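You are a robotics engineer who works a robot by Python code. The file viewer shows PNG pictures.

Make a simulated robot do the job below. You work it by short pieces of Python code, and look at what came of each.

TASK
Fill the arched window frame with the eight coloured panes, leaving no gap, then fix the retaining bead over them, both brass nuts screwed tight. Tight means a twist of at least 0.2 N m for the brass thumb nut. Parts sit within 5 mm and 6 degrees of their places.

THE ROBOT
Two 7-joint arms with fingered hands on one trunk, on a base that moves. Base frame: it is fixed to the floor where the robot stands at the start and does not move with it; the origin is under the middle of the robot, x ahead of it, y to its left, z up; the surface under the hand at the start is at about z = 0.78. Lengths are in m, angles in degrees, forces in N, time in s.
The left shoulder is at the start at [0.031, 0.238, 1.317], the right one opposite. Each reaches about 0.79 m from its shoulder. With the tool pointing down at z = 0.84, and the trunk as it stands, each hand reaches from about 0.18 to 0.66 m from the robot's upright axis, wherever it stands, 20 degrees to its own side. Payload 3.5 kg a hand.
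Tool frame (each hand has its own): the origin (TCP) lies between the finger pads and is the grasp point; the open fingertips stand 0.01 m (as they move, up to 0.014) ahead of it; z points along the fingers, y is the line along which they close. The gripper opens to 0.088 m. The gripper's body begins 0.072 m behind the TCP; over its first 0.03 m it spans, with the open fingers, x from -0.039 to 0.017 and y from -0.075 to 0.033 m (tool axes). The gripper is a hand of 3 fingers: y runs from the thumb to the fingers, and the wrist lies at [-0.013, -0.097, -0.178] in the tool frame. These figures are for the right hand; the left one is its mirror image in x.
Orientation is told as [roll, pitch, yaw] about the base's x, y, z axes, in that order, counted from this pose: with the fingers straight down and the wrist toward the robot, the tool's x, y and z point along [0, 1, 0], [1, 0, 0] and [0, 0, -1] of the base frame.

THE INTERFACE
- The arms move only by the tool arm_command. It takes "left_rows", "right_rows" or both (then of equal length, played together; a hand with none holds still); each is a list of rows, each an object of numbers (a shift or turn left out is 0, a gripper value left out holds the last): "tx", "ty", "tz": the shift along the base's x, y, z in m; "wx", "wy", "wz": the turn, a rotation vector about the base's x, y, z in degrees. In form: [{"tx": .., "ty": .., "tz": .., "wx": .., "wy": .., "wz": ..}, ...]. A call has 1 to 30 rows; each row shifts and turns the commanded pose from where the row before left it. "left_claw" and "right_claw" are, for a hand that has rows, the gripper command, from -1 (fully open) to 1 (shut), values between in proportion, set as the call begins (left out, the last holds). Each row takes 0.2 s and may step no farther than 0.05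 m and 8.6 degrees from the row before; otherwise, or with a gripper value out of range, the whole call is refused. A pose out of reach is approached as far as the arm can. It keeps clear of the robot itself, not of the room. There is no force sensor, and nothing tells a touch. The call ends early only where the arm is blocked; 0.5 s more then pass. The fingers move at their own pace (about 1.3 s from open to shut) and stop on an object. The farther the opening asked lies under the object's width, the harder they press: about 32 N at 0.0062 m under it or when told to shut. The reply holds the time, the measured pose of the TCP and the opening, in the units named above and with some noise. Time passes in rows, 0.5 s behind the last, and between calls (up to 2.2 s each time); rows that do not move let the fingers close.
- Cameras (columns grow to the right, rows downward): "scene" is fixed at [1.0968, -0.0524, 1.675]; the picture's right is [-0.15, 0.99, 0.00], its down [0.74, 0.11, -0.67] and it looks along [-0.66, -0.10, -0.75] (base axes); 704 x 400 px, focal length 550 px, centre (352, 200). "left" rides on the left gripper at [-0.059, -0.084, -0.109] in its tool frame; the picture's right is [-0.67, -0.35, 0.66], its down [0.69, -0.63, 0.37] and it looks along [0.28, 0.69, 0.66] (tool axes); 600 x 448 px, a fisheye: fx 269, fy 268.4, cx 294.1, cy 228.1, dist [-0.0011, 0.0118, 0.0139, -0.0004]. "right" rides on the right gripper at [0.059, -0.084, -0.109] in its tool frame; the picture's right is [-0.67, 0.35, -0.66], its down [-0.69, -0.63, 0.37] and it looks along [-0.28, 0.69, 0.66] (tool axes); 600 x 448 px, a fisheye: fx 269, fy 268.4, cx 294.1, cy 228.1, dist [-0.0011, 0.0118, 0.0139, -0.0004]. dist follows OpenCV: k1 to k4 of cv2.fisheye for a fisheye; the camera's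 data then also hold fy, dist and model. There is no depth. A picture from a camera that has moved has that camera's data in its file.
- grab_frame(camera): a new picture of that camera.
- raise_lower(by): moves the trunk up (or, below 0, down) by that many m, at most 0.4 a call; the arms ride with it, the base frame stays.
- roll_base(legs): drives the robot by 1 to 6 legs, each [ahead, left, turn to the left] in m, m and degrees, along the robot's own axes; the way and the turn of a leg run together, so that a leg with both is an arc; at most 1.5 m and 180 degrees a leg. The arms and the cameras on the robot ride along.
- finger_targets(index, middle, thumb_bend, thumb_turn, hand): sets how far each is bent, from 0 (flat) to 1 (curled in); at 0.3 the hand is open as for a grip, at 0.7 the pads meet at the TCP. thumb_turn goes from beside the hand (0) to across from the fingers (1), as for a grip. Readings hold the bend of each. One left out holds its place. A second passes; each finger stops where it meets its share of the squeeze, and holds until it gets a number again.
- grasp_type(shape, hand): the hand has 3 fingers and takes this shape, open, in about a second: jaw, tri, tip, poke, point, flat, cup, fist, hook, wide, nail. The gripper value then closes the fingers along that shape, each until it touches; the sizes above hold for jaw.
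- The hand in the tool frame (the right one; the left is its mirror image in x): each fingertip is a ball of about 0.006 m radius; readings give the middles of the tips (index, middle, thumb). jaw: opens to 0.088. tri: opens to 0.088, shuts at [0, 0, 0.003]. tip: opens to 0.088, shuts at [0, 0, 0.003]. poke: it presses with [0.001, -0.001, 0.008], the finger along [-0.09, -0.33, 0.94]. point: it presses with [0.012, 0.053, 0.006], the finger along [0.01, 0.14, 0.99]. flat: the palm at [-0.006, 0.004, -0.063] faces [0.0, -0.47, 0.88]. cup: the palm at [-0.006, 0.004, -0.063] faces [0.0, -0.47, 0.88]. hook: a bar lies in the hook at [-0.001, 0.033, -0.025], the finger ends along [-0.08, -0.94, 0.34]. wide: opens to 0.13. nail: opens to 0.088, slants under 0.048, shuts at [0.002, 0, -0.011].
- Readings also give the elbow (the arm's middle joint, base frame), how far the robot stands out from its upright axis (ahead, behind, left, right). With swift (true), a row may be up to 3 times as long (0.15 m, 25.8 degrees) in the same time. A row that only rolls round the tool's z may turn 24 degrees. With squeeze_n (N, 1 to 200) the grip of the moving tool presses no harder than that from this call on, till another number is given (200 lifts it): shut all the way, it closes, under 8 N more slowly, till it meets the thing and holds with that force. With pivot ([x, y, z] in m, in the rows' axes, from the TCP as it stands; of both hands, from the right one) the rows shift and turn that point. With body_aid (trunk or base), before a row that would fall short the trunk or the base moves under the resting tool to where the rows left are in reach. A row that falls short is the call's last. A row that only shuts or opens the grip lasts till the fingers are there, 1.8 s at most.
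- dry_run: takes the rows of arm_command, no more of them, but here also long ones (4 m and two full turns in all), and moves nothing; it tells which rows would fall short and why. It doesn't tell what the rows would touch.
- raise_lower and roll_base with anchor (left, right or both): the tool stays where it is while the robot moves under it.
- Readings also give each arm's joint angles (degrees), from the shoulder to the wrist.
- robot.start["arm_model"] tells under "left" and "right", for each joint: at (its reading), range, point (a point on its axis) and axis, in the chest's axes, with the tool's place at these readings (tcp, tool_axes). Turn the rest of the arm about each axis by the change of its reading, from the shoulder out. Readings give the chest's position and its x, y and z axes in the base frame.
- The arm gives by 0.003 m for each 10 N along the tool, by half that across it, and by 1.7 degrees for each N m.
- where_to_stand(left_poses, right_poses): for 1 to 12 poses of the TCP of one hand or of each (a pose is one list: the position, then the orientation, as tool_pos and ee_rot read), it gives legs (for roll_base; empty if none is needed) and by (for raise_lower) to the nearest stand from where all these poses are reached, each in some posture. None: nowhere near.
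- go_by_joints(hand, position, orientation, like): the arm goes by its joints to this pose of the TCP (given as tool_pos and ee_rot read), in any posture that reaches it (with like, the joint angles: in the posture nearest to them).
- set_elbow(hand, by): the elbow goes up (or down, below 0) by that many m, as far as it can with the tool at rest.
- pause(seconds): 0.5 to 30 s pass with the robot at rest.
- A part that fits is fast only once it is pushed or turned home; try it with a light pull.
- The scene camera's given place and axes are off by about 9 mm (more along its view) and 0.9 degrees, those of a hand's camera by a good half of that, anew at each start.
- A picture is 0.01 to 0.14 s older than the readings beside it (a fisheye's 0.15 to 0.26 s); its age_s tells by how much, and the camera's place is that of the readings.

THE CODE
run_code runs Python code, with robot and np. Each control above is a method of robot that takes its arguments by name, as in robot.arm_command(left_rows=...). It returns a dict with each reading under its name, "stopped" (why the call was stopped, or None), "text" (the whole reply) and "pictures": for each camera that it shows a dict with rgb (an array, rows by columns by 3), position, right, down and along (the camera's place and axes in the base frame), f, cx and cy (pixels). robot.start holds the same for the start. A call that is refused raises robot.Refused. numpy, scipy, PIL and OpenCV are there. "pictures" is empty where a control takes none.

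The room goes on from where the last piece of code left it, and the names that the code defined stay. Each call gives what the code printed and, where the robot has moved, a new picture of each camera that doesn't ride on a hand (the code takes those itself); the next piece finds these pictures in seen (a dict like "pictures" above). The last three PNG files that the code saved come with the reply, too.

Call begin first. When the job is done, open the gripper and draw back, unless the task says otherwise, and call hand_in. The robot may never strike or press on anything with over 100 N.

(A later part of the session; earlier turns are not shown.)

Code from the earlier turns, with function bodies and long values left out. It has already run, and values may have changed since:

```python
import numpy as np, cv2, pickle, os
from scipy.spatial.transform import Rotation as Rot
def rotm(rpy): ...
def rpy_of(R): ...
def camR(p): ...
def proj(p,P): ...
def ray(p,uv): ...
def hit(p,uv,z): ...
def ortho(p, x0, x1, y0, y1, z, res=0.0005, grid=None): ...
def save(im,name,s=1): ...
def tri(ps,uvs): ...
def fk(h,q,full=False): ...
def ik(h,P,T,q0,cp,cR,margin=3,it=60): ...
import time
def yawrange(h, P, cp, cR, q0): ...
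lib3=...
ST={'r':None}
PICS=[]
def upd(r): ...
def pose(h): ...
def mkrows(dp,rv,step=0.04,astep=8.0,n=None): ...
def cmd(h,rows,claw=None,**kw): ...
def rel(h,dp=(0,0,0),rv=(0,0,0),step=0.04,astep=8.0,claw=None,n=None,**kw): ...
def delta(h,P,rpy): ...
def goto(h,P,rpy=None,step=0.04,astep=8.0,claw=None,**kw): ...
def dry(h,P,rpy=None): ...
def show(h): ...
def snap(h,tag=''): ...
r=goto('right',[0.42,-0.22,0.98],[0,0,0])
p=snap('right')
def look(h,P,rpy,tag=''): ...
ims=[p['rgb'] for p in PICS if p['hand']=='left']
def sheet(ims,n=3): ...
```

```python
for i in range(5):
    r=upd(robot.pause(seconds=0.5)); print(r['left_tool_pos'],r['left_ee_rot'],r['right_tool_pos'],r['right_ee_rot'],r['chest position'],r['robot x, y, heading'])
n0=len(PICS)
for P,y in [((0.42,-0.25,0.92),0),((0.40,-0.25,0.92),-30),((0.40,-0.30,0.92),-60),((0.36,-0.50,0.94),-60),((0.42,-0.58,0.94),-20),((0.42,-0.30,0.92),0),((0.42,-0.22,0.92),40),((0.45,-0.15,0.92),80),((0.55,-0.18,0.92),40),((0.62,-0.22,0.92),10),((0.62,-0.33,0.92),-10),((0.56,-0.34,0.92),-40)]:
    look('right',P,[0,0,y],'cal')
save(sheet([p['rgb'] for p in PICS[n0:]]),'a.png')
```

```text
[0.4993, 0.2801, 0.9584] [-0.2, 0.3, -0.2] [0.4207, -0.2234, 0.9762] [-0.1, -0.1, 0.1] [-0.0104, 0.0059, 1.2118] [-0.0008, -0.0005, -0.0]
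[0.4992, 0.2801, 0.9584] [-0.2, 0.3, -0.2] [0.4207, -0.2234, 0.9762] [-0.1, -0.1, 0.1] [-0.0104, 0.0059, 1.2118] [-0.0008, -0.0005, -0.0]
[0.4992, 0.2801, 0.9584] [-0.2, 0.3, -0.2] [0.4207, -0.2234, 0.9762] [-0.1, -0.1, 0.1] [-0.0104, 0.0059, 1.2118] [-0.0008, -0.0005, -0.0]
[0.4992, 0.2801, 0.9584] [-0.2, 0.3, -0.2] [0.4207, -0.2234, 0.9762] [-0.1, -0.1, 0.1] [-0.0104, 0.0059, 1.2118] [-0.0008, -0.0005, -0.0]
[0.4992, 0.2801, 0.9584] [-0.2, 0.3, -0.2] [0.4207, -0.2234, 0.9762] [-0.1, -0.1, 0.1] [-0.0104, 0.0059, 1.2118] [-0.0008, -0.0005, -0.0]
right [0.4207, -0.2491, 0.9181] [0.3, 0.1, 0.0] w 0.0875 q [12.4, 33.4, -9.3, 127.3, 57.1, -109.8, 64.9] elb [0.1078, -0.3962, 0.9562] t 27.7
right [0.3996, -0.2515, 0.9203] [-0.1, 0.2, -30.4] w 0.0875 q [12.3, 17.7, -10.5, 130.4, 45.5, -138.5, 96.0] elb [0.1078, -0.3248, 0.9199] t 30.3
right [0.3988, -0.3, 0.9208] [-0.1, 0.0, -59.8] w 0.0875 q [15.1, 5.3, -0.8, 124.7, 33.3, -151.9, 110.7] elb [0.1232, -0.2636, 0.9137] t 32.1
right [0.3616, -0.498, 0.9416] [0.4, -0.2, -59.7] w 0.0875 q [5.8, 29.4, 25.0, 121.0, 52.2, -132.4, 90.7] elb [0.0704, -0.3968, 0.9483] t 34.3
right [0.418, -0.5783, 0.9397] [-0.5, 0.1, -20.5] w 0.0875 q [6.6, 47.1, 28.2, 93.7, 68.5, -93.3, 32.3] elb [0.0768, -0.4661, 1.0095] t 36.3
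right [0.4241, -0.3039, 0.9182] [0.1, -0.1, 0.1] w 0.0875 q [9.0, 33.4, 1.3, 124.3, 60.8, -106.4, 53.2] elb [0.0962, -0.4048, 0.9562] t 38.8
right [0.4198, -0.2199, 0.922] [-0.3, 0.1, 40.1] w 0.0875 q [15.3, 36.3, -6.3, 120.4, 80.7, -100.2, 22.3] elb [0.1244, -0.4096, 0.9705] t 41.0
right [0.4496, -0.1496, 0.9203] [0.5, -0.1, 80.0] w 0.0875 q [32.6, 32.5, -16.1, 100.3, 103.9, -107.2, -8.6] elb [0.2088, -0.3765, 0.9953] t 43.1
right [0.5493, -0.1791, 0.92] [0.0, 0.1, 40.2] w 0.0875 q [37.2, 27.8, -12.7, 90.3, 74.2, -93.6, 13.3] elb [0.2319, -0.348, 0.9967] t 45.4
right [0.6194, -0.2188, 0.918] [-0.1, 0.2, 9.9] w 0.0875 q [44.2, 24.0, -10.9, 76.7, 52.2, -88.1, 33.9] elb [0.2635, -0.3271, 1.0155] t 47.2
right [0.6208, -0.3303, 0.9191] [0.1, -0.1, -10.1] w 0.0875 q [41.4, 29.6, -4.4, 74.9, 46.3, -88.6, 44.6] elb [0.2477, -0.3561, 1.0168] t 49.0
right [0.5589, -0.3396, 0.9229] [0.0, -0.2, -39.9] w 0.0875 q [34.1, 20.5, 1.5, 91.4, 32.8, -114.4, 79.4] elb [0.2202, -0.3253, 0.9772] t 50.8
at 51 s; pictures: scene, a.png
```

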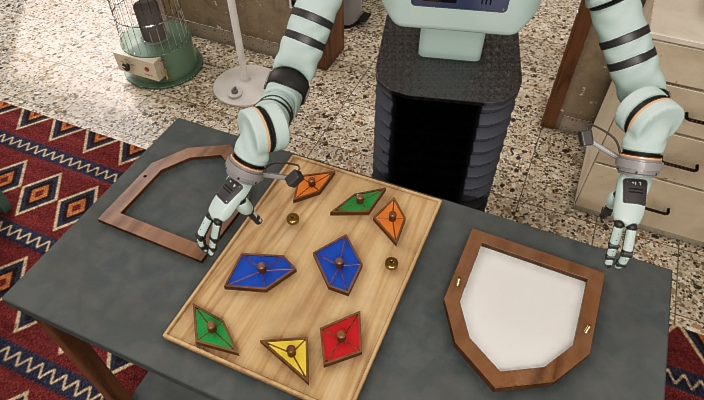

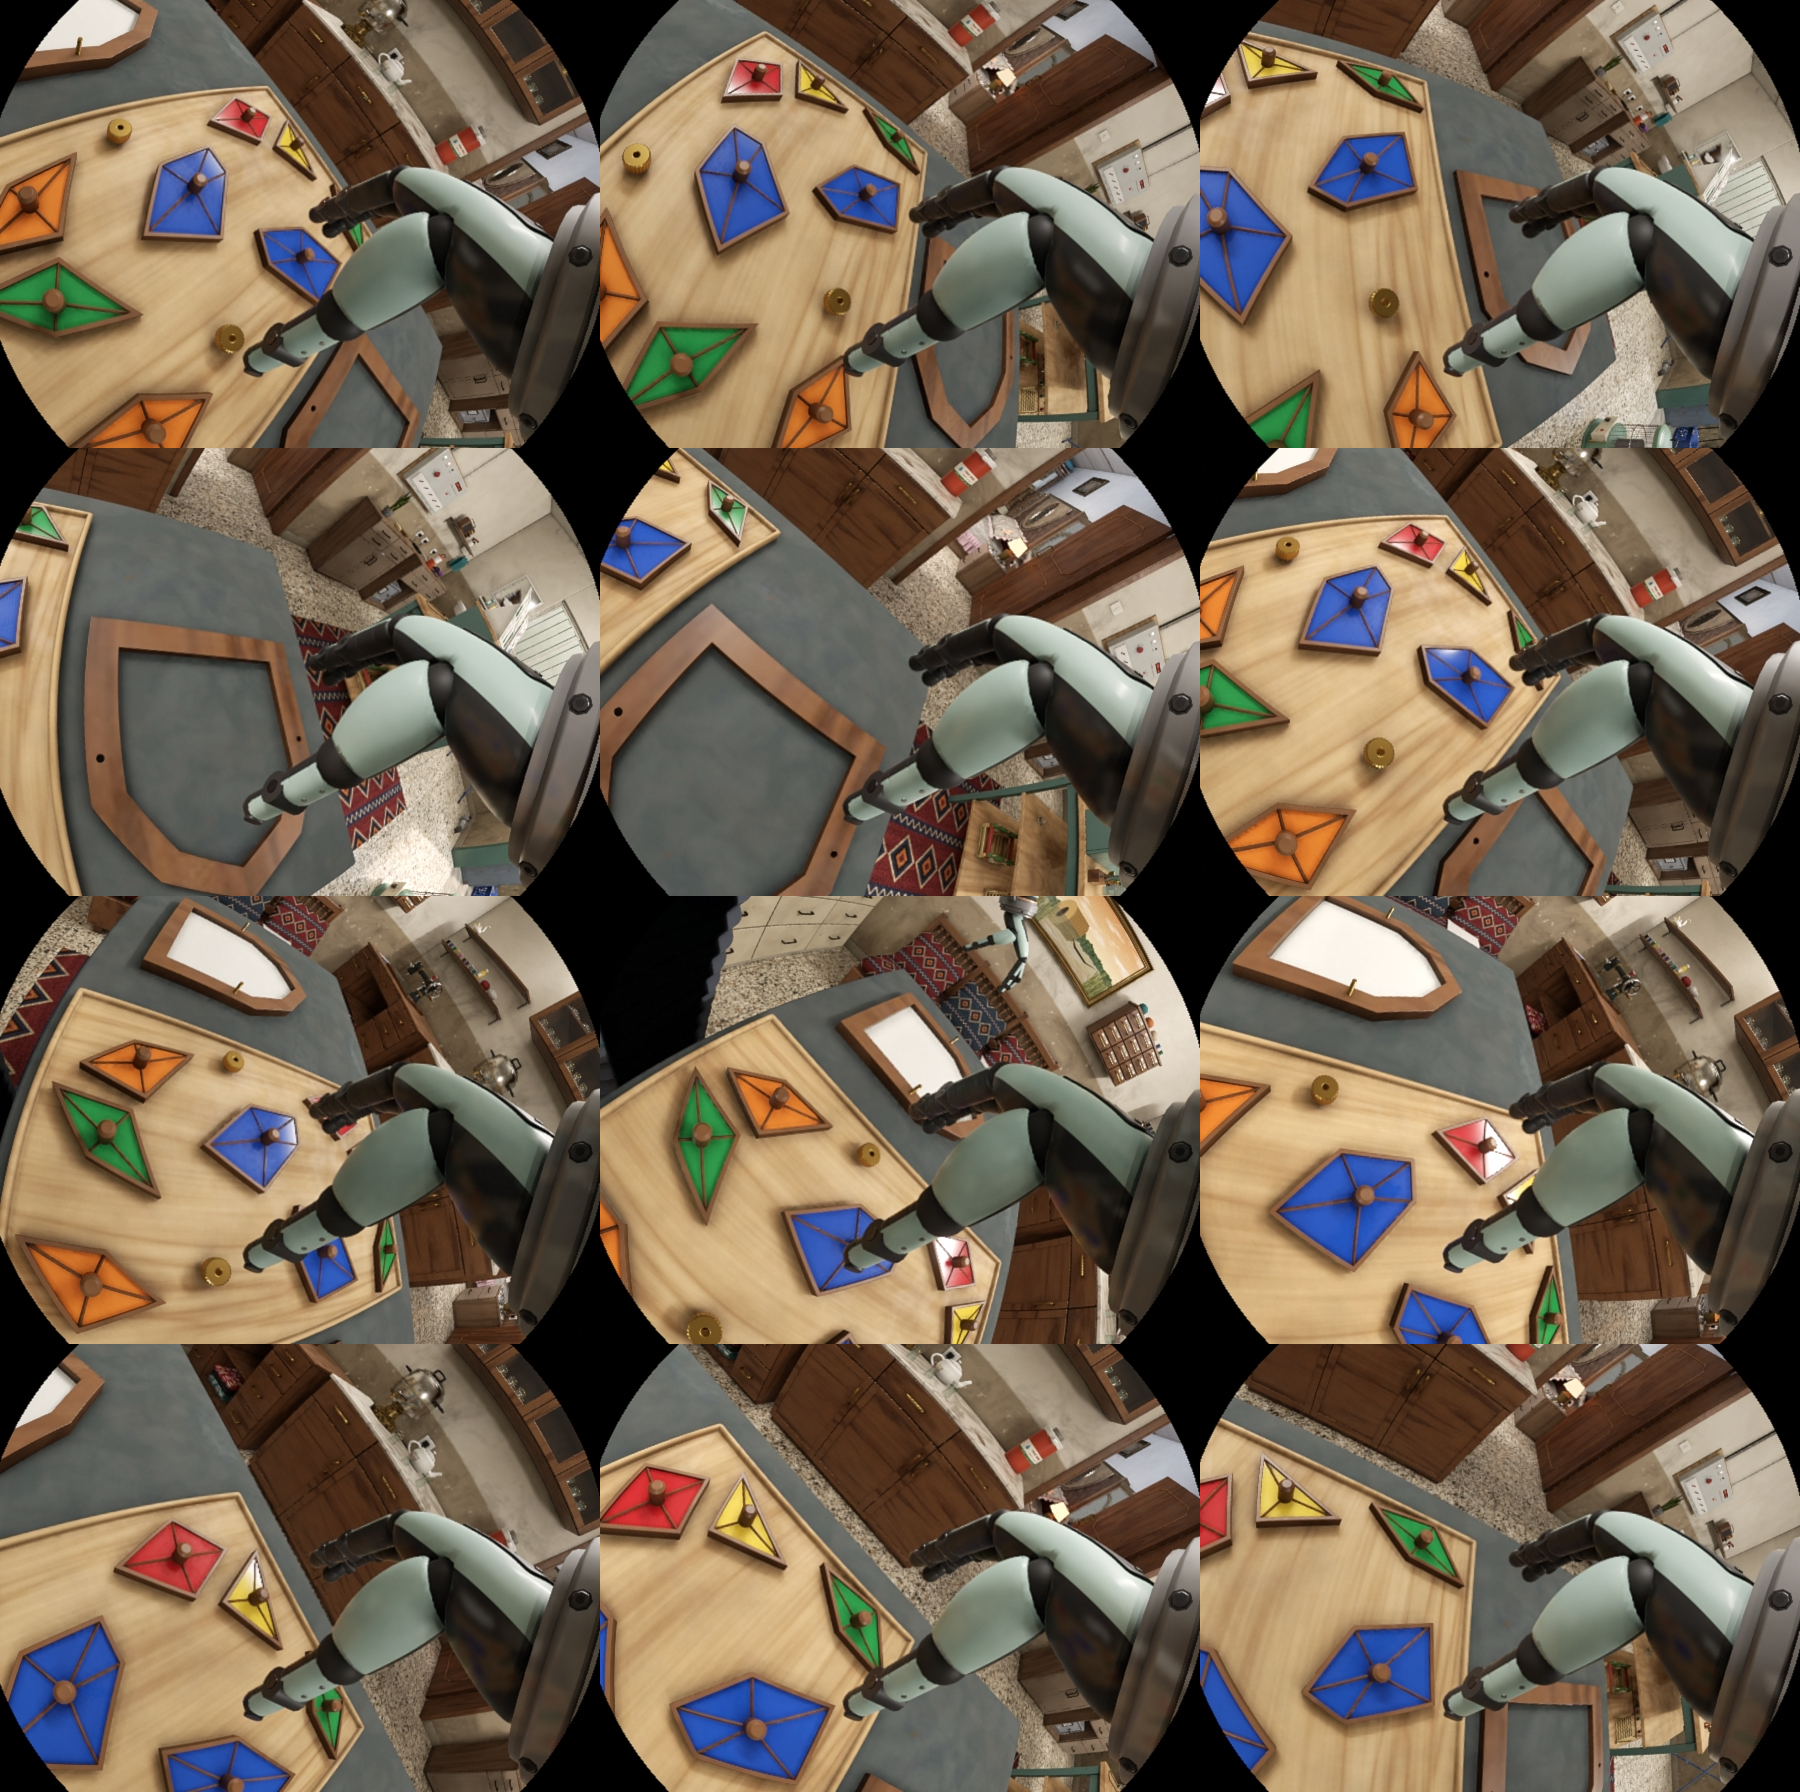

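```python
cal=[p for p in PICS if p['tag']=='cal' or p['id']==0]
# nominal mounts from data
NOM={}
for h in ('left','right'):
    ps=[p for p in cal if p['hand']==h]
    ts=np.array([p['tR'].T@(np.array(p['position'])-p['tp']) for p in ps])
    Rs=Rot.from_matrix([p['tR'].T@camR(p) for p in ps])
    NOM[h]=(ts.mean(0),Rs.mean().as_matrix())
    print(h,ts.mean(0),ts.std(0),np.degrees((Rs*Rs.mean().inv()).as_rotvec()).std(0))
def handmask(h):
    m=np.ones((448,600),np.uint8)*255
    poly=np.array([(305,205),(340,185),(400,162),(450,170),(510,215),(555,240),(575,200),(600,190),(600,448),(505,448),(505,385),(445,310),(400,335),(335,345),(260,382),(240,372),(240,352),(320,295),(335,262),(375,228),(325,243),(305,228)])
    if h=='left': poly=np.stack([594-poly[:,0],poly[:,1]+np.where(poly[:,0]>330,8,4)],1); 
    cv2.fillPoly(m,[poly.astype(np.int32)],0)
    yy,xx=np.mgrid[:448,:600]; m[np.hypot(xx-294,yy-228)>298]=0
    m[:3]=0;m[-3:]=0;m[:,:3]=0;m[:,-3:]=0
    return cv2.erode(m,np.ones((11,11),np.uint8))
MASK={h:handmask(h) for h in ('left','right')}
save(np.hstack([ (cal[1]['rgb']*(0.4+0.6*MASK['left'][...,None]/255)).astype(np.uint8),(cal[0]['rgb']*(0.4+0.6*MASK['right'][...,None]/255)).astype(np.uint8)]),'a.png')
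sift=cv2.SIFT_create(contrastThreshold=0.015)
def feats(p):
    out=[]
    g=cv2.cvtColor(p['rgb'],cv2.COLOR_RGB2GRAY)
    # table plane
    res=0.0007;x0,x1,y0,y1=0.18,0.85,-0.72,0.42
    xs=np.arange(x1,x0,-res); ys=np.arange(y1,y0,-res); X,Y=np.meshgrid(xs,ys,indexing='ij'); P=np.stack([X,Y,np.full_like(X,0.79)],-1)
    uv=proj(p,P).astype(np.float32); im=cv2.remap(g,uv[...,0],uv[...,1],cv2.INTER_CUBIC); m=cv2.remap(MASK[p['hand']],uv[...,0],uv[...,1],cv2.INTER_NEAREST)
    m[np.linalg.norm(P-p['position'],axis=-1)>0.5]=0
    k,d=sift.detectAndCompute(im,m); pt=np.array([q.pt for q in k])-0.25
    sz=np.array([q.size for q in k]); ok=sz<14
    W=np.stack([x1-pt[:,1]*res,y1-pt[:,0]*res,np.full(len(pt),0.79)],1)
    out.append((proj(p,W)[ok],d[ok],W[ok]))
    # panorama
    a=1/330; az=np.arange(2.6,-2.6,-a); el=np.arange(0.6,-0.7,-a); E,A=np.meshgrid(el,az,indexing='ij')
    D=np.stack([np.cos(E)*np.cos(A),np.cos(E)*np.sin(A),np.sin(E)],-1)
    uv=proj(p,p['position']+D).astype(np.float32); im=cv2.remap(g,uv[...,0],uv[...,1],cv2.INTER_CUBIC); m=cv2.remap(MASK[p['hand']],uv[...,0],uv[...,1],cv2.INTER_NEAREST)
    k,d=sift.detectAndCompute(im,m); pt=np.array([q.pt for q in k])-0.25; sz=np.array([q.size for q in k]); ok=sz<10
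    A=2.6-pt[:,0]*a;E=0.6-pt[:,1]*a; D=np.stack([np.cos(E)*np.cos(A),np.cos(E)*np.sin(A),np.sin(E)],-1)
    out.append((proj(p,p['position']+D)[ok],d[ok],D[ok]))
    return out
t0=time.time()
F={p['id']:feats(p) for p in cal}
print([ (len(f[0][0]),len(f[1][0])) for f in F.values()],time.time()-t0)
```

```text
left [-0.0593 -0.0843 -0.1083] [0.0011 0.0007 0.0008] [0.0956 0.0682 0.0817]
right [ 0.0596 -0.0837 -0.1099] [0.0007 0.0009 0.0008] [0.0723 0.0591 0.0867]
[(858, 917), (221, 1336), (390, 1058), (434, 873), (552, 995), (375, 995), (186, 1178), (224, 1087), (604, 1755), (231, 1297), (777, 799), (785, 915), (733, 1287), (332, 1725), (425, 1333), (811, 854), (963, 884), (1476, 1586), (664, 893), (786, 882), (1135, 1046), (1292, 1383)] 36.38766574859619
at 51 s; pictures: a.png
```

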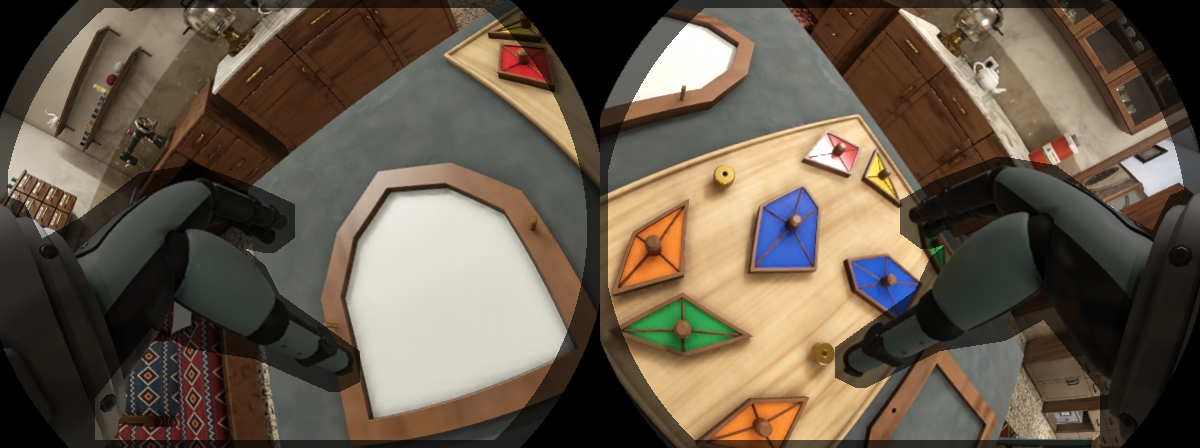

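```python
t0=time.time()
bf=cv2.BFMatcher()
parent={}
def find(a):
    while parent.setdefault(a,a)!=a:
        parent[a]=parent[parent[a]]; a=parent[a]
    return a
nm=0
for ii,p in enumerate(cal):
  for q in cal[ii+1:]:
    for k in (0,1):
        u1,d1,w1=F[p['id']][k]; u2,d2,w2=F[q['id']][k]
        ms=bf.knnMatch(d1,d2,k=2)
        ms=[(a.queryIdx,a.trainIdx) for a,b in ms if a.distance<0.7*b.distance and a.distance<230]
        if len(ms)<4: continue
        i,j=np.array(ms).T
        r1=ray(p,u1[i]); r2=ray(q,u2[j]); b=np.array(q['position'])-p['position']; b/=np.linalg.norm(b)
        n=np.cross(b,r1); n/=np.linalg.norm(n,axis=1,keepdims=True); e=np.abs((n*r2).sum(1))
        if k==0: ok=np.linalg.norm(w1[i]-w2[j],axis=1)<0.02
        else: ok=(e<0.03)&((r1*r2).sum(1)>0.95)
        for a,c in zip(i[ok],j[ok]):
            parent[find((p['id'],k,tuple(np.round(u1[a],2))))]=find((q['id'],k,tuple(np.round(u2[c],2)))); nm+=1
tr={}
for a in list(parent): tr.setdefault(find(a),[]).append(a)
tracks=[t for t in tr.values() if len(t)>=3 and len(set(a[0] for a in t))==len(t)]
print(nm,len(tracks),sum(t[0][1]==0 for t in tracks),time.time()-t0)
```

```text
10467 1296 225 10.640286445617676
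at 51 s; pictures: none, as the robot has not moved
```

```python
import scipy.sparse as sp, scipy.sparse.linalg as spl
def run_ba(cal,tracks,sig_t=0.0007,sig_r=0.0015,iters=14,src='cam'):
    idx={p['id']:i for i,p in enumerate(cal)}; N=len(cal)
    hs=np.array([0 if p['hand']=='left' else 1 for p in cal])
    C0=np.array([p['position'] for p in cal]); Rc0=np.array([camR(p) for p in cal])
    oi=[];oj=[];uv=[];X=[]
    for t in tracks:
        ps=[PICS[a[0]] for a in t]; us=[np.array(a[2]) for a in t]
        x,e=tri(ps,us)
        d=(x-ps[0]['position'])@ray(ps[0],us[0])
        if t[0][1]==1 and (d<0.3 or d>6): x=ps[0]['position']+2.0*ray(ps[0],us[0])
        for a in t: oi.append(idx[a[0]]); oj.append(len(X)); uv.append(a[2])
        X.append(x)
    oi=np.array(oi);oj=np.array(oj);uv=np.array(uv);X=np.array(X);M=len(X)
    p0=dict(cal[0]); p0.update(position=np.zeros(3),right=np.eye(3)[0],down=np.eye(3)[1],along=np.eye(3)[2])
    mt=np.zeros((2,6)); dc=np.zeros((N,6))
    def poses(mt,dc):
        C=C0+np.einsum('nij,nj->ni',Rc0,mt[hs,:3])+dc[:,:3]
        R=Rot.from_rotvec(dc[:,3:]).as_matrix()@Rc0@Rot.from_rotvec(mt[hs,3:]).as_matrix()
        return C,R
    def res(mt,dc,X):
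        C,R=poses(mt,dc); c=np.einsum('nji,nj->ni',R[oi],X[oj]-C[oi]); return proj(p0,c)-uv
    K=len(oi); rows=np.arange(2*K)
    for it in range(iters):
        r=res(mt,dc,X); e=np.linalg.norm(r,axis=1); s=max(0.4,4*0.6**it); w=1/np.sqrt(1+(e/s)**2)/0.4
        I=[];J=[];V=[]
        for k in range(6):
            d=np.zeros(6); d[k]=1e-6
            I+=[rows,rows]; J+=[np.repeat(hs[oi]*6+k,2),np.repeat(12+oi*6+k,2)]
            V+=[((res(mt+d,dc,X)-r)/1e-6*w[:,None]).ravel(),((res(mt,dc+d,X)-r)/1e-6*w[:,None]).ravel()]
        for k in range(3):
            d=np.zeros(3); d[k]=1e-6
            I.append(rows); J.append(np.repeat(12+6*N+oj*3+k,2)); V.append(((res(mt,dc,X+d)-r)/1e-6*w[:,None]).ravel())
        A=sp.csr_matrix((np.concatenate(V),(np.concatenate(I),np.concatenate(J))),shape=(2*K,12+6*N+3*M))
        pw=np.r_[np.tile([1/0.005]*3+[1/0.012]*3,2),np.tile([1/sig_t]*3+[1/sig_r]*3,N),np.zeros(3*M)]
        x=np.r_[mt.ravel(),dc.ravel(),np.zeros(3*M)]
        damp=np.r_[np.zeros(12+6*N),np.ones(3*M)*10]
        H=(A.T@A+sp.diags(pw**2+damp)).tocsc(); g=A.T@((r*w[:,None]).ravel())+pw**2*x
        n=12+6*N
        Hp=H[n:,n:]; blocks=np.zeros((M,3,3))
        for a in range(3):
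            for b in range(3): blocks[:,a,b]=np.asarray(Hp[np.arange(M)*3+a,np.arange(M)*3+b]).ravel()
        Hi=sp.bsr_matrix((np.linalg.inv(blocks),np.arange(M),np.arange(M+1)),shape=(3*M,3*M)).tocsr()
        B=H[:n,n:]; S=(H[:n,:n]-B@Hi@B.T).toarray(); d1=-np.linalg.solve(S,g[:n]-B@(Hi@g[n:])); d2=-Hi@(g[n:]+B.T@d1)
        mt=mt+d1[:12].reshape(2,6); dc=dc+d1[12:].reshape(N,6); X=X+d2.reshape(M,3)
    e=np.linalg.norm(res(mt,dc,X),axis=1)
    print('median err',np.median(e),'inl',np.mean(e<1)); print('mount',mt[:,:3]*1000,np.degrees(mt[:,3:])); sd=np.sqrt(np.diag(np.linalg.inv(S)))[:12].reshape(2,6); print('sd',sd[:,:3]*1000,np.degrees(sd[:,3:]))
    return mt,dc,X,poses(mt,dc),(oi,oj,e)
t0=time.time()
mt,dc,X,(Cb,Rb),obs=run_ba(cal,tracks)
for p,d in zip(cal,dc):
    ctool=p['tp']+p['tR']@NOM[p['hand']][0]
    print(p['id'],p['hand'],np.round(d[:3]*1000,1),np.round(np.degrees(d[3:]),2),'tool-cam',np.round((ctool-p['position'])*1000,1))
print(time.time()-t0)
```

```text
median err 0.15803799490427625 inl 0.9338033685859772
mount [[-2.7428 -3.3776 -4.4574]
 [-2.6893  1.7864  4.8396]] [[-0.2705  0.2447 -0.0133]
 [ 0.1025 -0.3597  0.2849]]
sd [[2.1967 1.2586 2.1989]
 [2.1654 1.2457 2.1829]] [[0.0557 0.0482 0.0562]
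 [0.0513 0.0419 0.0511]]
0 right [ 0.8 -0.8  0.9] [-0.1  -0.11 -0.03] tool-cam [ 0.2 -0.   1.3]
1 left [ 0.1  0.5 -0.7] [-0.   -0.    0.02] tool-cam [ 0.3 -1.2 -0.5]
2 left [-0.2 -0.1  0.4] [0.05 0.11 0.01] tool-cam [0.2 0.4 0. ]
3 left [-0.4  0.1  1. ] [-0.01 -0.02 -0.  ] tool-cam [0.9 0.5 1.1]
4 left [-0.2  0.1 -0.6] [-0.01  0.02 -0.06] tool-cam [ 0.3  1.5 -0.3]
5 left [-0.2  0.3 -0.2] [ 0.01 -0.05  0.07] tool-cam [ 0.2  2.3 -0.7]
6 left [ 0.6 -1.   0.5] [ 0.02 -0.04 -0.08] tool-cam [ 0.5 -1.1  1.2]
7 left [-0.5  0.  -0.4] [-0.02  0.03  0.05] tool-cam [ 1.2 -0.9 -0.5]
8 left [-0.4  0.4  0.3] [ 0.06 -0.05  0.02] tool-cam [0.1 0.4 1.1]
9 left [ 0.4  0.1 -0. ] [-0.03  0.05 -0.02] tool-cam [ 0.6 -0.3 -1.3]
10 right [-0.1 -0.3 -0.7] [ 0.06 -0.02 -0.01] tool-cam [-0.4  0.3 -0.2]
11 right [ 0.1 -0.3 -0.2] [-0.01  0.05  0.01] tool-cam [-0.1 -1.   0.2]
12 right [ 0.5 -0.6 -0.4] [ 0.01 -0.04 -0.05] tool-cam [ 1.1 -1.9 -0.6]
13 right [-0.5  0.7  0.1] [-0.02 -0.01  0.05] tool-cam [-0.4 -0.7 -0.8]
14 right [-0.8  0.6 -0.4] [-0.07  0.05 -0.  ] tool-cam [-1.6 -0.   0.5]
15 right [ 0.1  0.  -0.4] [0.02 0.08 0.09] tool-cam [-0.4 -0.6 -1.5]
16 right [-1.  -0.3 -0.3] [ 0.07  0.06 -0.05] tool-cam [-2.   0.4 -0.3]
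17 right [-0.1 -0.   0.6] [-0.08  0.02 -0.02] tool-cam [-0.8 -0.2  1. ]
18 right [ 0.4  0.2 -0.2] [-0.02  0.06  0.03] tool-cam [-0.6 -0.2  0.8]
19 right [ 0.9 -1.   1. ] [-0.03 -0.15 -0.01] tool-cam [ 0.4 -0.4  0.8]
20 right [-0.1  1.  -0.2] [0.04 0.04 0.  ] tool-cam [ 0.1  0.4 -0.8]
21 right [0.6 0.3 0.2] [-0.   -0.02 -0.01] tool-cam [ 0.7 -0.6 -0.4]
1.9666330814361572
at 51 s; pictures: none, as the robot has not moved
```

```python
n0=len(PICS)
for P,rpy in [((0.52,-0.25,0.93),[0,-35,0]),((0.50,-0.22,0.93),[30,-10,0]),((0.44,-0.25,0.93),[0,25,0]),((0.48,-0.30,0.93),[-30,0,0]),((0.45,-0.30,0.97),[0,0,0])]:
    look('right',P,rpy,'cal')
for P,rpy in [((0.58,0.20,0.93),[0,-35,-20]),((0.54,0.18,0.93),[-30,-10,-20]),((0.50,0.20,0.93),[0,25,-20]),((0.52,0.22,0.93),[30,0,-20]),((0.47,0.08,0.92),[0,0,-50]),((0.48,0.28,0.97),[0,0,0])]:
    look('left',P,rpy,'cal')
save(sheet([p['rgb'] for p in PICS[n0:]]),'a.png')
```

```text
right [0.5198, -0.2521, 0.9294] [0.2, -34.8, -0.1] w 0.0875 q [10.6, 37.7, -19.1, 116.0, 6.5, -54.7, 63.1] elb [0.0969, -0.4152, 0.9633] t 53.2
right [0.4998, -0.2176, 0.93] [29.8, -10.1, -0.2] w 0.0875 q [19.0, 52.5, -21.3, 110.4, 61.3, -51.1, 58.9] elb [0.1333, -0.4679, 1.0281] t 55.2
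right [0.4389, -0.2504, 0.93] [-0.2, 24.9, 0.2] w 0.0875 q [46.2, 61.1, -43.4, 108.1, 95.7, -103.9, 81.6] elb [0.2242, -0.4645, 1.1141] t 57.6
right [0.4814, -0.2991, 0.931] [-30.0, 0.0, -0.2] w 0.0875 q [46.4, 59.9, -53.9, 115.8, 58.6, -112.0, 87.3] elb [0.225, -0.463, 1.1044] t 59.6
right [0.4485, -0.3, 0.9674] [0.1, 0.2, 0.0] w 0.0875 q [33.8, 78.1, -36.8, 123.7, 69.6, -76.8, 79.1] elb [0.1511, -0.5183, 1.1583] t 61.4
left [0.5812, 0.2008, 0.9308] [-0.1, -35.1, -19.7] w 0.0878 q [21.0, 27.4, -12.9, 99.8, 36.9, -41.6, 16.1] elb [0.1546, 0.3648, 0.9555] t 63.7
left [0.5393, 0.1802, 0.9295] [-30.0, -10.2, -20.2] w 0.0878 q [31.2, 40.3, -18.8, 91.4, 88.5, -62.7, 23.9] elb [0.1977, 0.4113, 1.0114] t 65.7
left [0.5002, 0.1997, 0.9294] [0.2, 24.9, -19.6] w 0.0878 q [55.0, 45.6, -44.2, 91.2, 94.9, -107.0, 60.3] elb [0.2755, 0.3999, 1.0949] t 67.9
left [0.5196, 0.2216, 0.9308] [30.1, 0.3, -19.9] w 0.0878 q [48.1, 48.1, -51.4, 110.3, 50.6, -101.6, 63.9] elb [0.2511, 0.4211, 1.0741] t 69.9
left [0.4697, 0.0793, 0.9198] [-0.1, -0.3, -50.2] w 0.0878 q [48.7, 43.1, -48.7, 106.5, 74.9, -73.5, 32.9] elb [0.2596, 0.3949, 1.0621] t 72.2
left [0.4794, 0.2808, 0.9693] [-0.1, 0.1, -0.1] w 0.0878 q [38.6, 67.5, -35.4, 118.8, 71.1, -87.3, 79.5] elb [0.186, 0.4923, 1.1226] t 74.7
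at 75 s; pictures: scene, a.png
```

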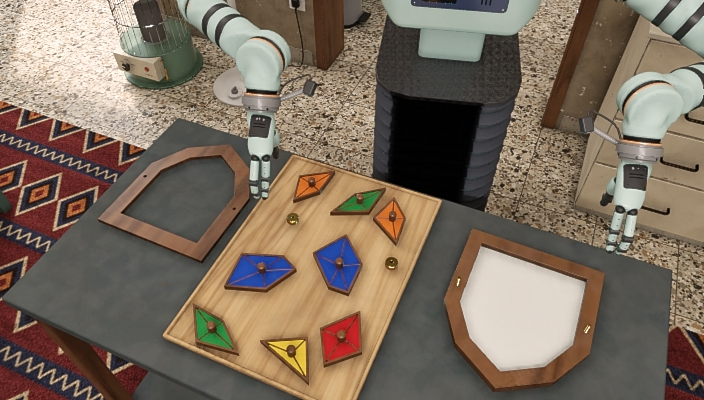

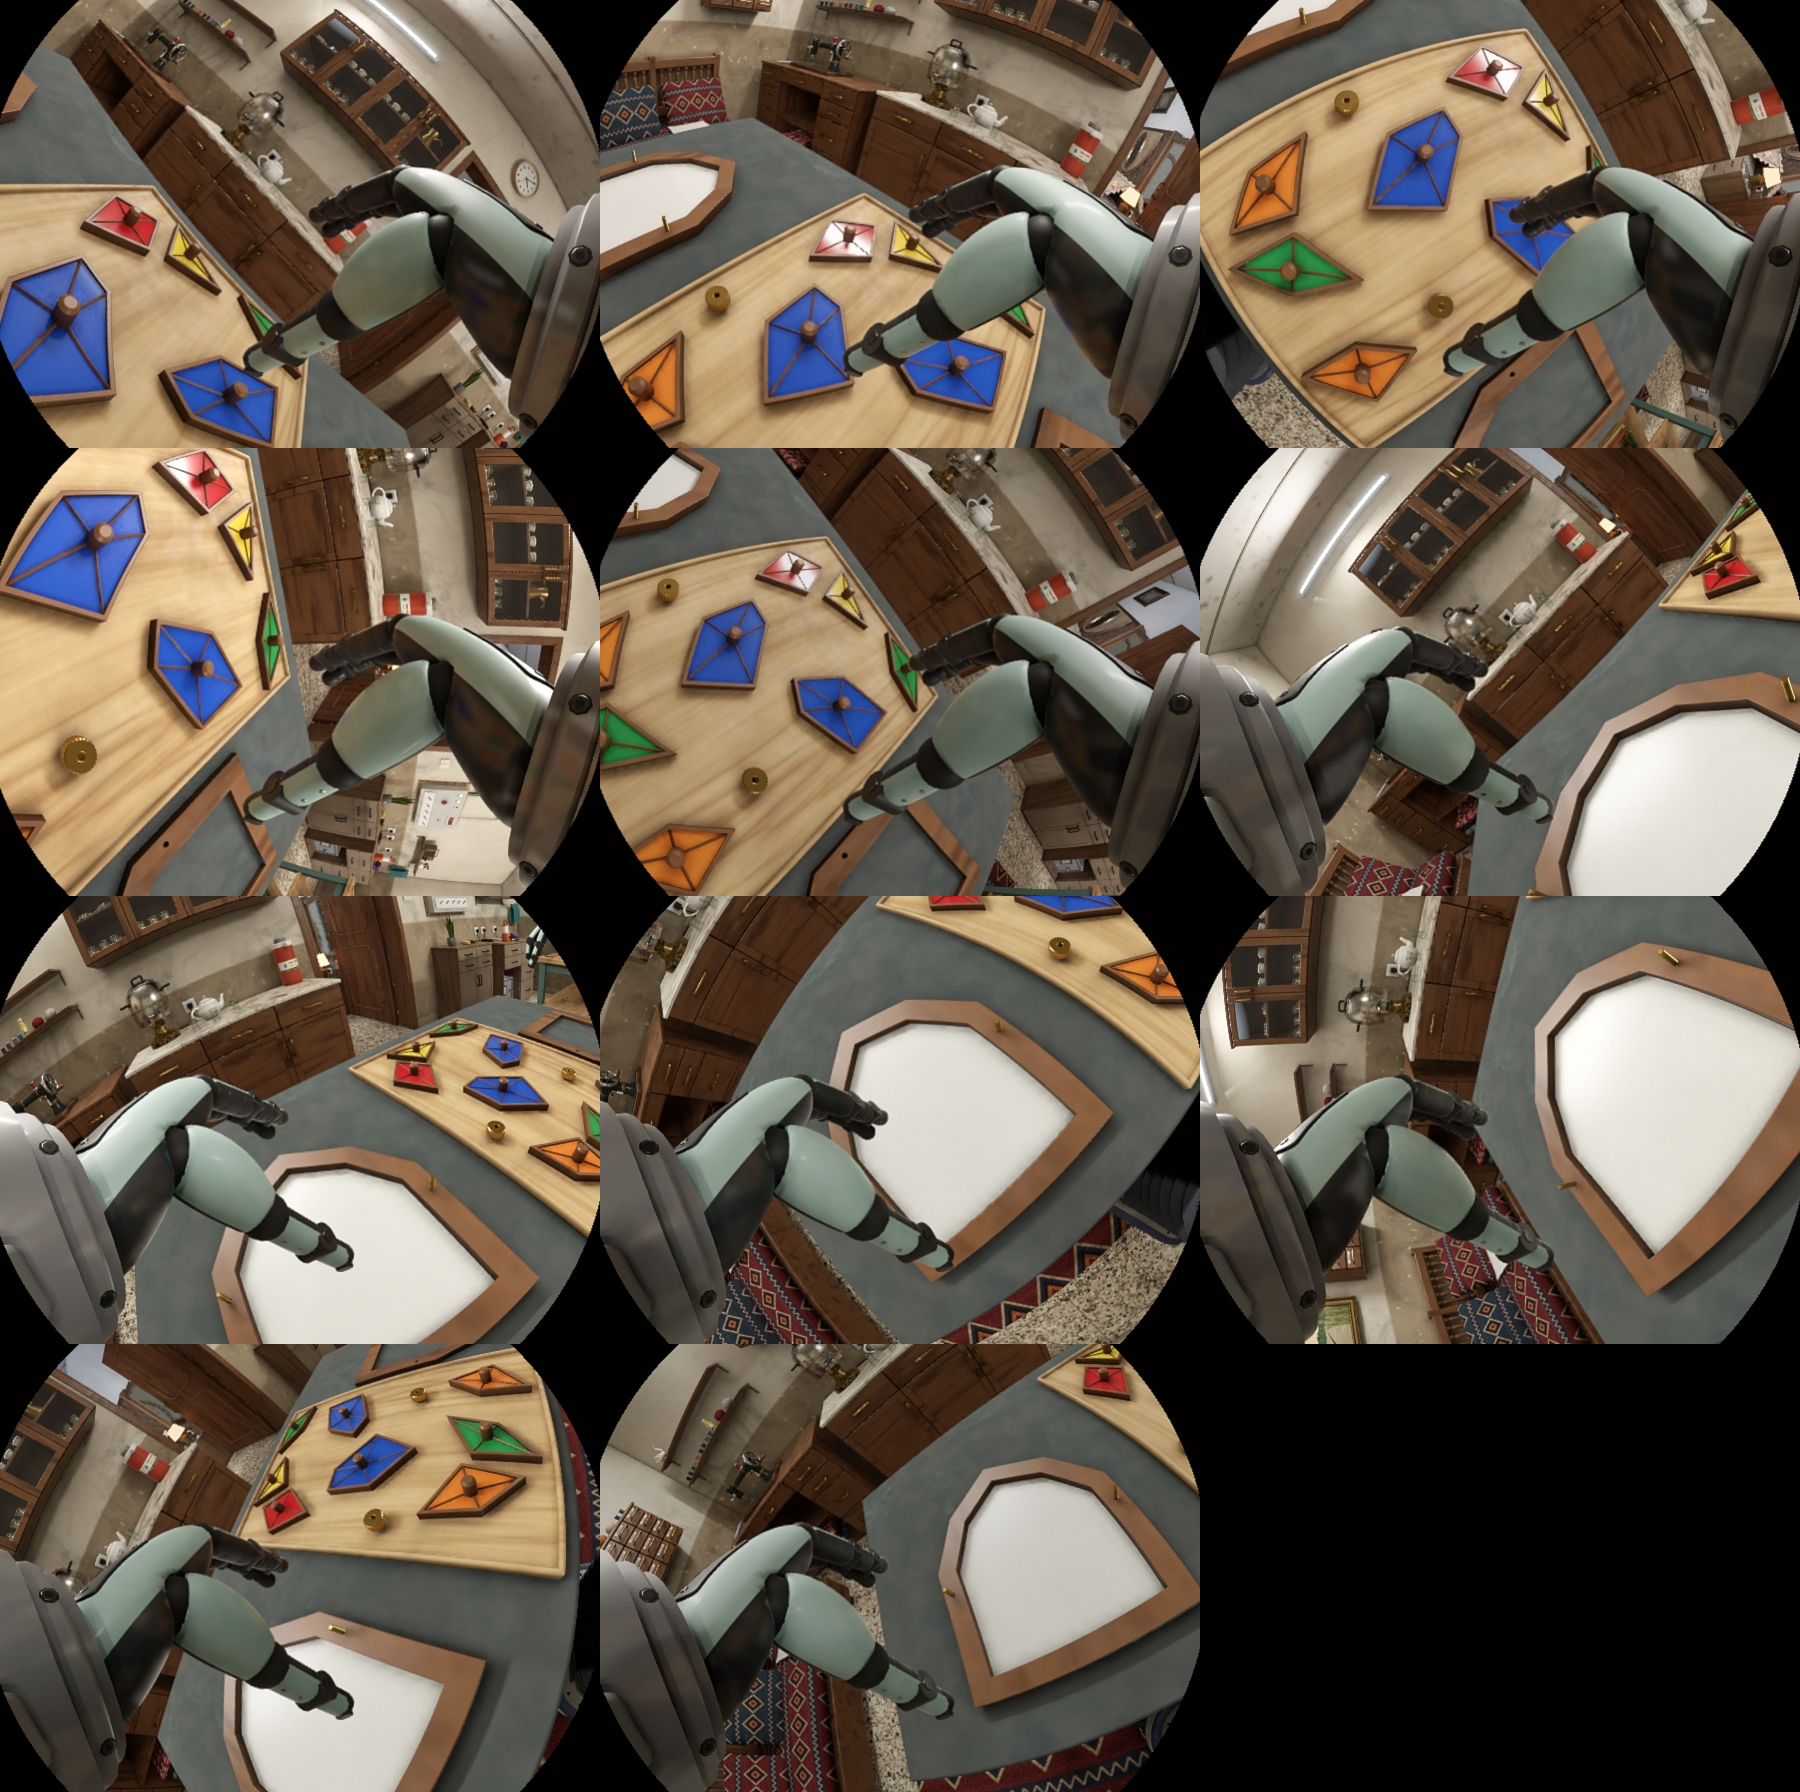

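```python
t0=time.time()
old=list(cal); cal=[p for p in PICS if p['tag']=='cal' or p['id']==0]
for p in cal:
    if p['id'] not in F: F[p['id']]=feats(p)
for ii,p in enumerate(cal):
  for q in cal[ii+1:]:
    if q['id']<22: continue
    for k in (0,1):
        u1,d1,w1=F[p['id']][k]; u2,d2,w2=F[q['id']][k]
        ms=bf.knnMatch(d1,d2,k=2)
        ms=[(a.queryIdx,a.trainIdx) for a,b in ms if a.distance<0.7*b.distance and a.distance<230]
        if len(ms)<4: continue
        i,j=np.array(ms).T
        r1=ray(p,u1[i]); r2=ray(q,u2[j]); b=np.array(q['position'])-p['position']; b/=np.linalg.norm(b)
        n=np.cross(b,r1); n/=np.linalg.norm(n,axis=1,keepdims=True); e=np.abs((n*r2).sum(1))
        if k==0: ok=np.linalg.norm(w1[i]-w2[j],axis=1)<0.02
        else: ok=(e<0.03)&((r1*r2).sum(1)>0.95)
        for a,c in zip(i[ok],j[ok]):
            parent[find((p['id'],k,tuple(np.round(u1[a],2))))]=find((q['id'],k,tuple(np.round(u2[c],2)))); nm+=1
tr={}
for a in list(parent): tr.setdefault(find(a),[]).append(a)
tracks=[t for t in tr.values() if len(t)>=3 and len(set(a[0] for a in t))==len(t)]
print(nm,len(tracks),sum(t[0][1]==0 for t in tracks),time.time()-t0)
mt,dc,X,(Cb,Rb),obs=run_ba(cal,tracks,0.0006,0.001)
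for h in ('left','right'):
    ii=[i for i,p in enumerate(cal) if p['hand']==h]
    ts=np.array([cal[i]['tR'].T@(Cb[i]-cal[i]['tp']) for i in ii]); Rs=Rot.from_matrix([cal[i]['tR'].T@Rb[i] for i in ii])
    print(h,ts.mean(0),ts.std(0),np.degrees((Rs*Rs.mean().inv()).as_rotvec()).std(0), 'cam noise',dc[ii].std(0)*1000)
```

```text
27992 2320 500 40.41608548164368
median err 0.18721745917473917 inl 0.9063873562143459
mount [[-0.2905 -2.1179 -1.2117]
 [-5.1779  3.1908  7.0091]] [[-0.2874  0.233  -0.0084]
 [ 0.1192 -0.3754  0.2621]]
sd [[0.3994 0.3237 0.3891]
 [0.3622 0.2941 0.3606]] [[0.0281 0.0255 0.0274]
 [0.027  0.0241 0.0261]]
left [-0.061  -0.0839 -0.1099] [0.0009 0.0005 0.0007] [0.0539 0.0737 0.0641] cam noise [0.5657 0.3833 0.5357 0.5523 0.9857 0.7459]
right [ 0.0587 -0.0825 -0.1006] [0.0006 0.0007 0.0006] [0.0511 0.0549 0.0669] cam noise [0.5464 0.6465 0.5663 0.8844 1.0349 0.7958]
at 75 s; pictures: none, as the robot has not moved
```

```python
MT={'left':mt[0].copy(),'right':mt[1].copy()}
EYE={}
for h in ('left','right'):
    ii=[i for i,p in enumerate(cal) if p['hand']==h]
    ts=np.array([cal[i]['tR'].T@(Cb[i]-cal[i]['tp']) for i in ii]); Rs=Rot.from_matrix([cal[i]['tR'].T@Rb[i] for i in ii])
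    EYE[h]=(ts.mean(0),Rs.mean().as_matrix())
def setcam(p,C,R):
    q=dict(p); q.update(position=np.array(C),right=R[:,0],down=R[:,1],along=R[:,2]); return q
CAL=[setcam(p,Cb[i],Rb[i]) for i,p in enumerate(cal)]
CB={p['id']:p for p in CAL}
def toolcam(p): return setcam(p,*EYE[p['hand']])
def fixcam(p):
    # corrected camera: mean of the camera's own data and the tool reading
    h=p['hand']; R=camR(p); C1=p['position']+R@MT[h][:3]; R1=R@Rot.from_rotvec(MT[h][3:]).as_matrix()
    C2=p['tp']+p['tR']@EYE[h][0]; R2=p['tR']@EYE[h][1]
    return setcam(p,0.6*C1+0.4*C2,Rot.from_matrix([R1,R2]).mean().as_matrix())
def crop(p,c,half=60,s=6,marks=(),lines=(),col=(255,0,255)):
    c=np.array(c,float); x0,y0=int(c[0]-half),int(c[1]-half)
    M=np.array([[s,0,(-x0+0.5)*s-0.5],[0,s,(-y0+0.5)*s-0.5]],float)
    im=cv2.warpAffine(p['rgb'],M,(2*half*s,2*half*s),flags=cv2.INTER_CUBIC)
    T=lambda uv:(np.asarray(uv)@M[:,:2].T+M[:,2])
    for m in marks: cv2.circle(im,tuple(int(round(v)) for v in T(proj(p,m))),2,col,-1)
    for L in lines: cv2.polylines(im,[np.round(T(proj(p,L))*16).astype(np.int32)],False,col,1,cv2.LINE_AA,4)
    return im
def ball(p,c,r):
    c=np.array(c); d=c-p['position']; d/=np.linalg.norm(d); a=np.cross(d,[0,0,1.]); a/=np.linalg.norm(a); b=np.cross(d,a); t=np.linspace(0,2*np.pi,40)[:,None]
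    return c+r*(np.cos(t)*a+np.sin(t)*b)
ims=[]
for h,i in (('left',5),('right',10)):
    p=toolcam(PICS[i]); tips=np.array(ST['r'][h+'_fingertips'])
    ims.append(crop(p,proj(p,np.zeros(3))+[0,20],110,4,tips,[ball(p,t,0.006) for t in tips]))
save(np.hstack(ims),'a.png')
pickle.dump((EYE,MT),open('eye.pk','wb'))
```

```text
at 75 s; pictures: a.png
```

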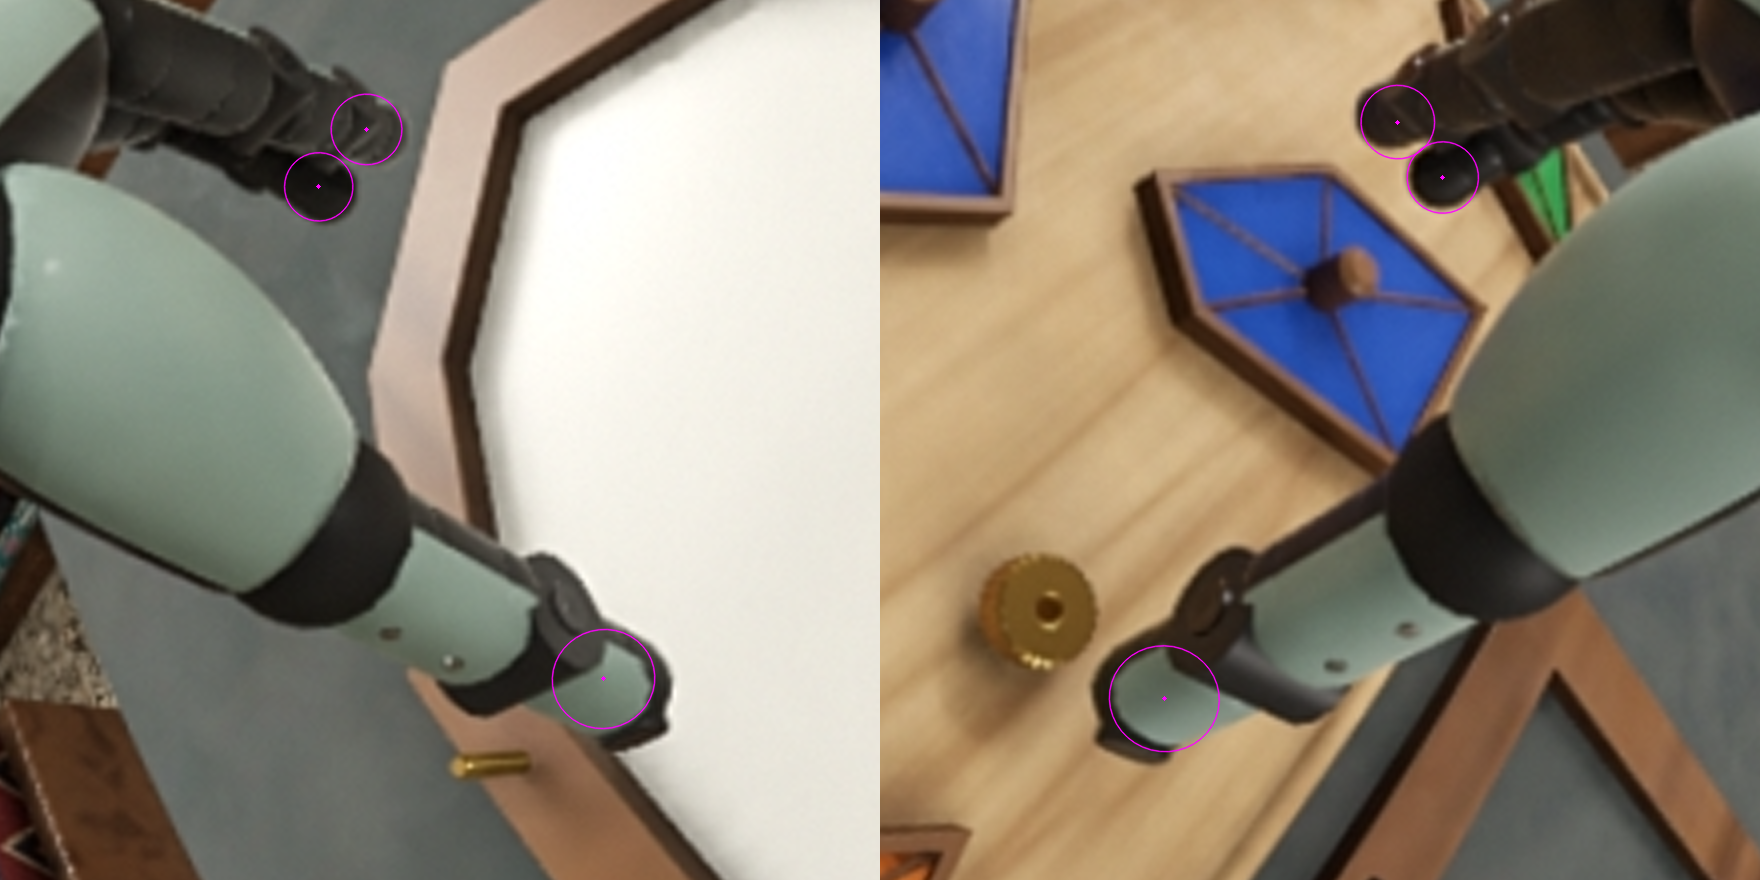

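```python
def stack(cams,x0,x1,y0,y1,z,res,maxd=0.36,mincos=0.55):
    xs=np.arange(x1,x0,-res); ys=np.arange(y1,y0,-res)
    X_,Y_=np.meshgrid(xs,ys,indexing='ij'); P=np.stack([X_,Y_,np.full_like(X_,z)],-1)
    out=[]
    for p in cams:
        d=np.linalg.norm(P-p['position'],axis=-1); c=(p['position'][2]-z)/d
        if ((d<maxd)&(c>mincos)).sum()==0: continue
        uv=proj(p,P).astype(np.float32)
        m=(cv2.remap(MASK[p['hand']],uv[...,0],uv[...,1],cv2.INTER_NEAREST)>0)&(d<maxd)&(c>mincos)
        if m.sum()==0: continue
        im=cv2.remap(p['rgb'],uv[...,0],uv[...,1],cv2.INTER_CUBIC).astype(np.float32); im[~m]=np.nan
        out.append(im)
    return np.array(out)
import warnings; warnings.filterwarnings('ignore')
def mosaic(cams,x0,x1,y0,y1,z,res=0.0005,**k):
    return np.nan_to_num(np.nanmedian(stack(cams,x0,x1,y0,y1,z,res,**k),0)).astype(np.uint8)
def sweep(cams,c,half,zs,res=0.0005,**k):
    sc=[]
    for z in zs:
        s=stack(cams,c[0]-half,c[0]+half,c[1]-half,c[1]+half,z,res,**k).mean(-1)
        s=s[~np.isnan(s).any((1,2))]
        if len(s)<2: sc.append(0);continue
        s=np.array([a-cv2.GaussianBlur(a,(0,0),5) for a in s]); s=s.reshape(len(s),-1); s/=np.linalg.norm(s,axis=1,keepdims=True)
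        C=s@s.T; sc.append((C.sum()-len(s))/(len(s)*(len(s)-1)))
    i=int(np.argmax(sc)); return round(zs[i],4),round(float(sc[i]),2),len(s)
zs=np.arange(0.765,0.825,0.001)
for n,c,h in [('table',(0.55,-0.0),0.02),('table2',(0.40,-0.52),0.03),('tray',(0.44,-0.22),0.02),('tray2',(0.62,-0.24),0.02),('blue',(0.48,-0.168),0.012),('framewood',(0.425,0.2),0.008),('beadhole',(0.392,-0.417),0.007),('nut',(0.41,-0.283),0.006),('nut1',(0.492,-0.067),0.006)]:
    print(n,sweep(CAL,c,h,zs))
near=(np.abs(X[:,2]-0.79)<0.04)&(X[:,0]<0.8)&(np.abs(X[:,1])<0.7)
print(np.histogram(X[near,2],np.arange(0.765,0.82,0.002)))
save(mosaic(CAL,0.22,0.8,-0.45,0.0,0.7925),'a.png')
save(mosaic(CAL,0.36,0.74,0.0,0.38,0.795),'b.png')
```

```text
table (np.float64(0.78), 0.29, 8)
table2 (np.float64(0.781), 0.36, 2)
tray (np.float64(0.786), 0.89, 10)
tray2 (np.float64(0.786), 0.8, 5)
blue (np.float64(0.793), 0.66, 10)
framewood (np.float64(0.799), 0.36, 8)
beadhole (np.float64(0.79), 0.95, 7)
nut (np.float64(0.803), 0.77, 6)
nut1 (np.float64(0.803), 0.67, 13)
(array([ 0,  0,  2,  2,  3,  0,  1,  8, 16, 29, 85, 48, 45, 52, 50, 88, 91, 35, 18, 17, 14, 10,  8, 15, 12,  5,  2]), array([0.765, 0.767, 0.769, 0.771, 0.773, 0.775, 0.777, 0.779, 0.781, 0.783, 0.785, 0.787, 0.789, 0.791, 0.793, 0.795, 0.797, 0.799, 0.801, 0.803, 0.805,
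       0.807, 0.809, 0.811, 0.813, 0.815, 0.817, 0.819]))
at 75 s; pictures: a.png, b.png
```

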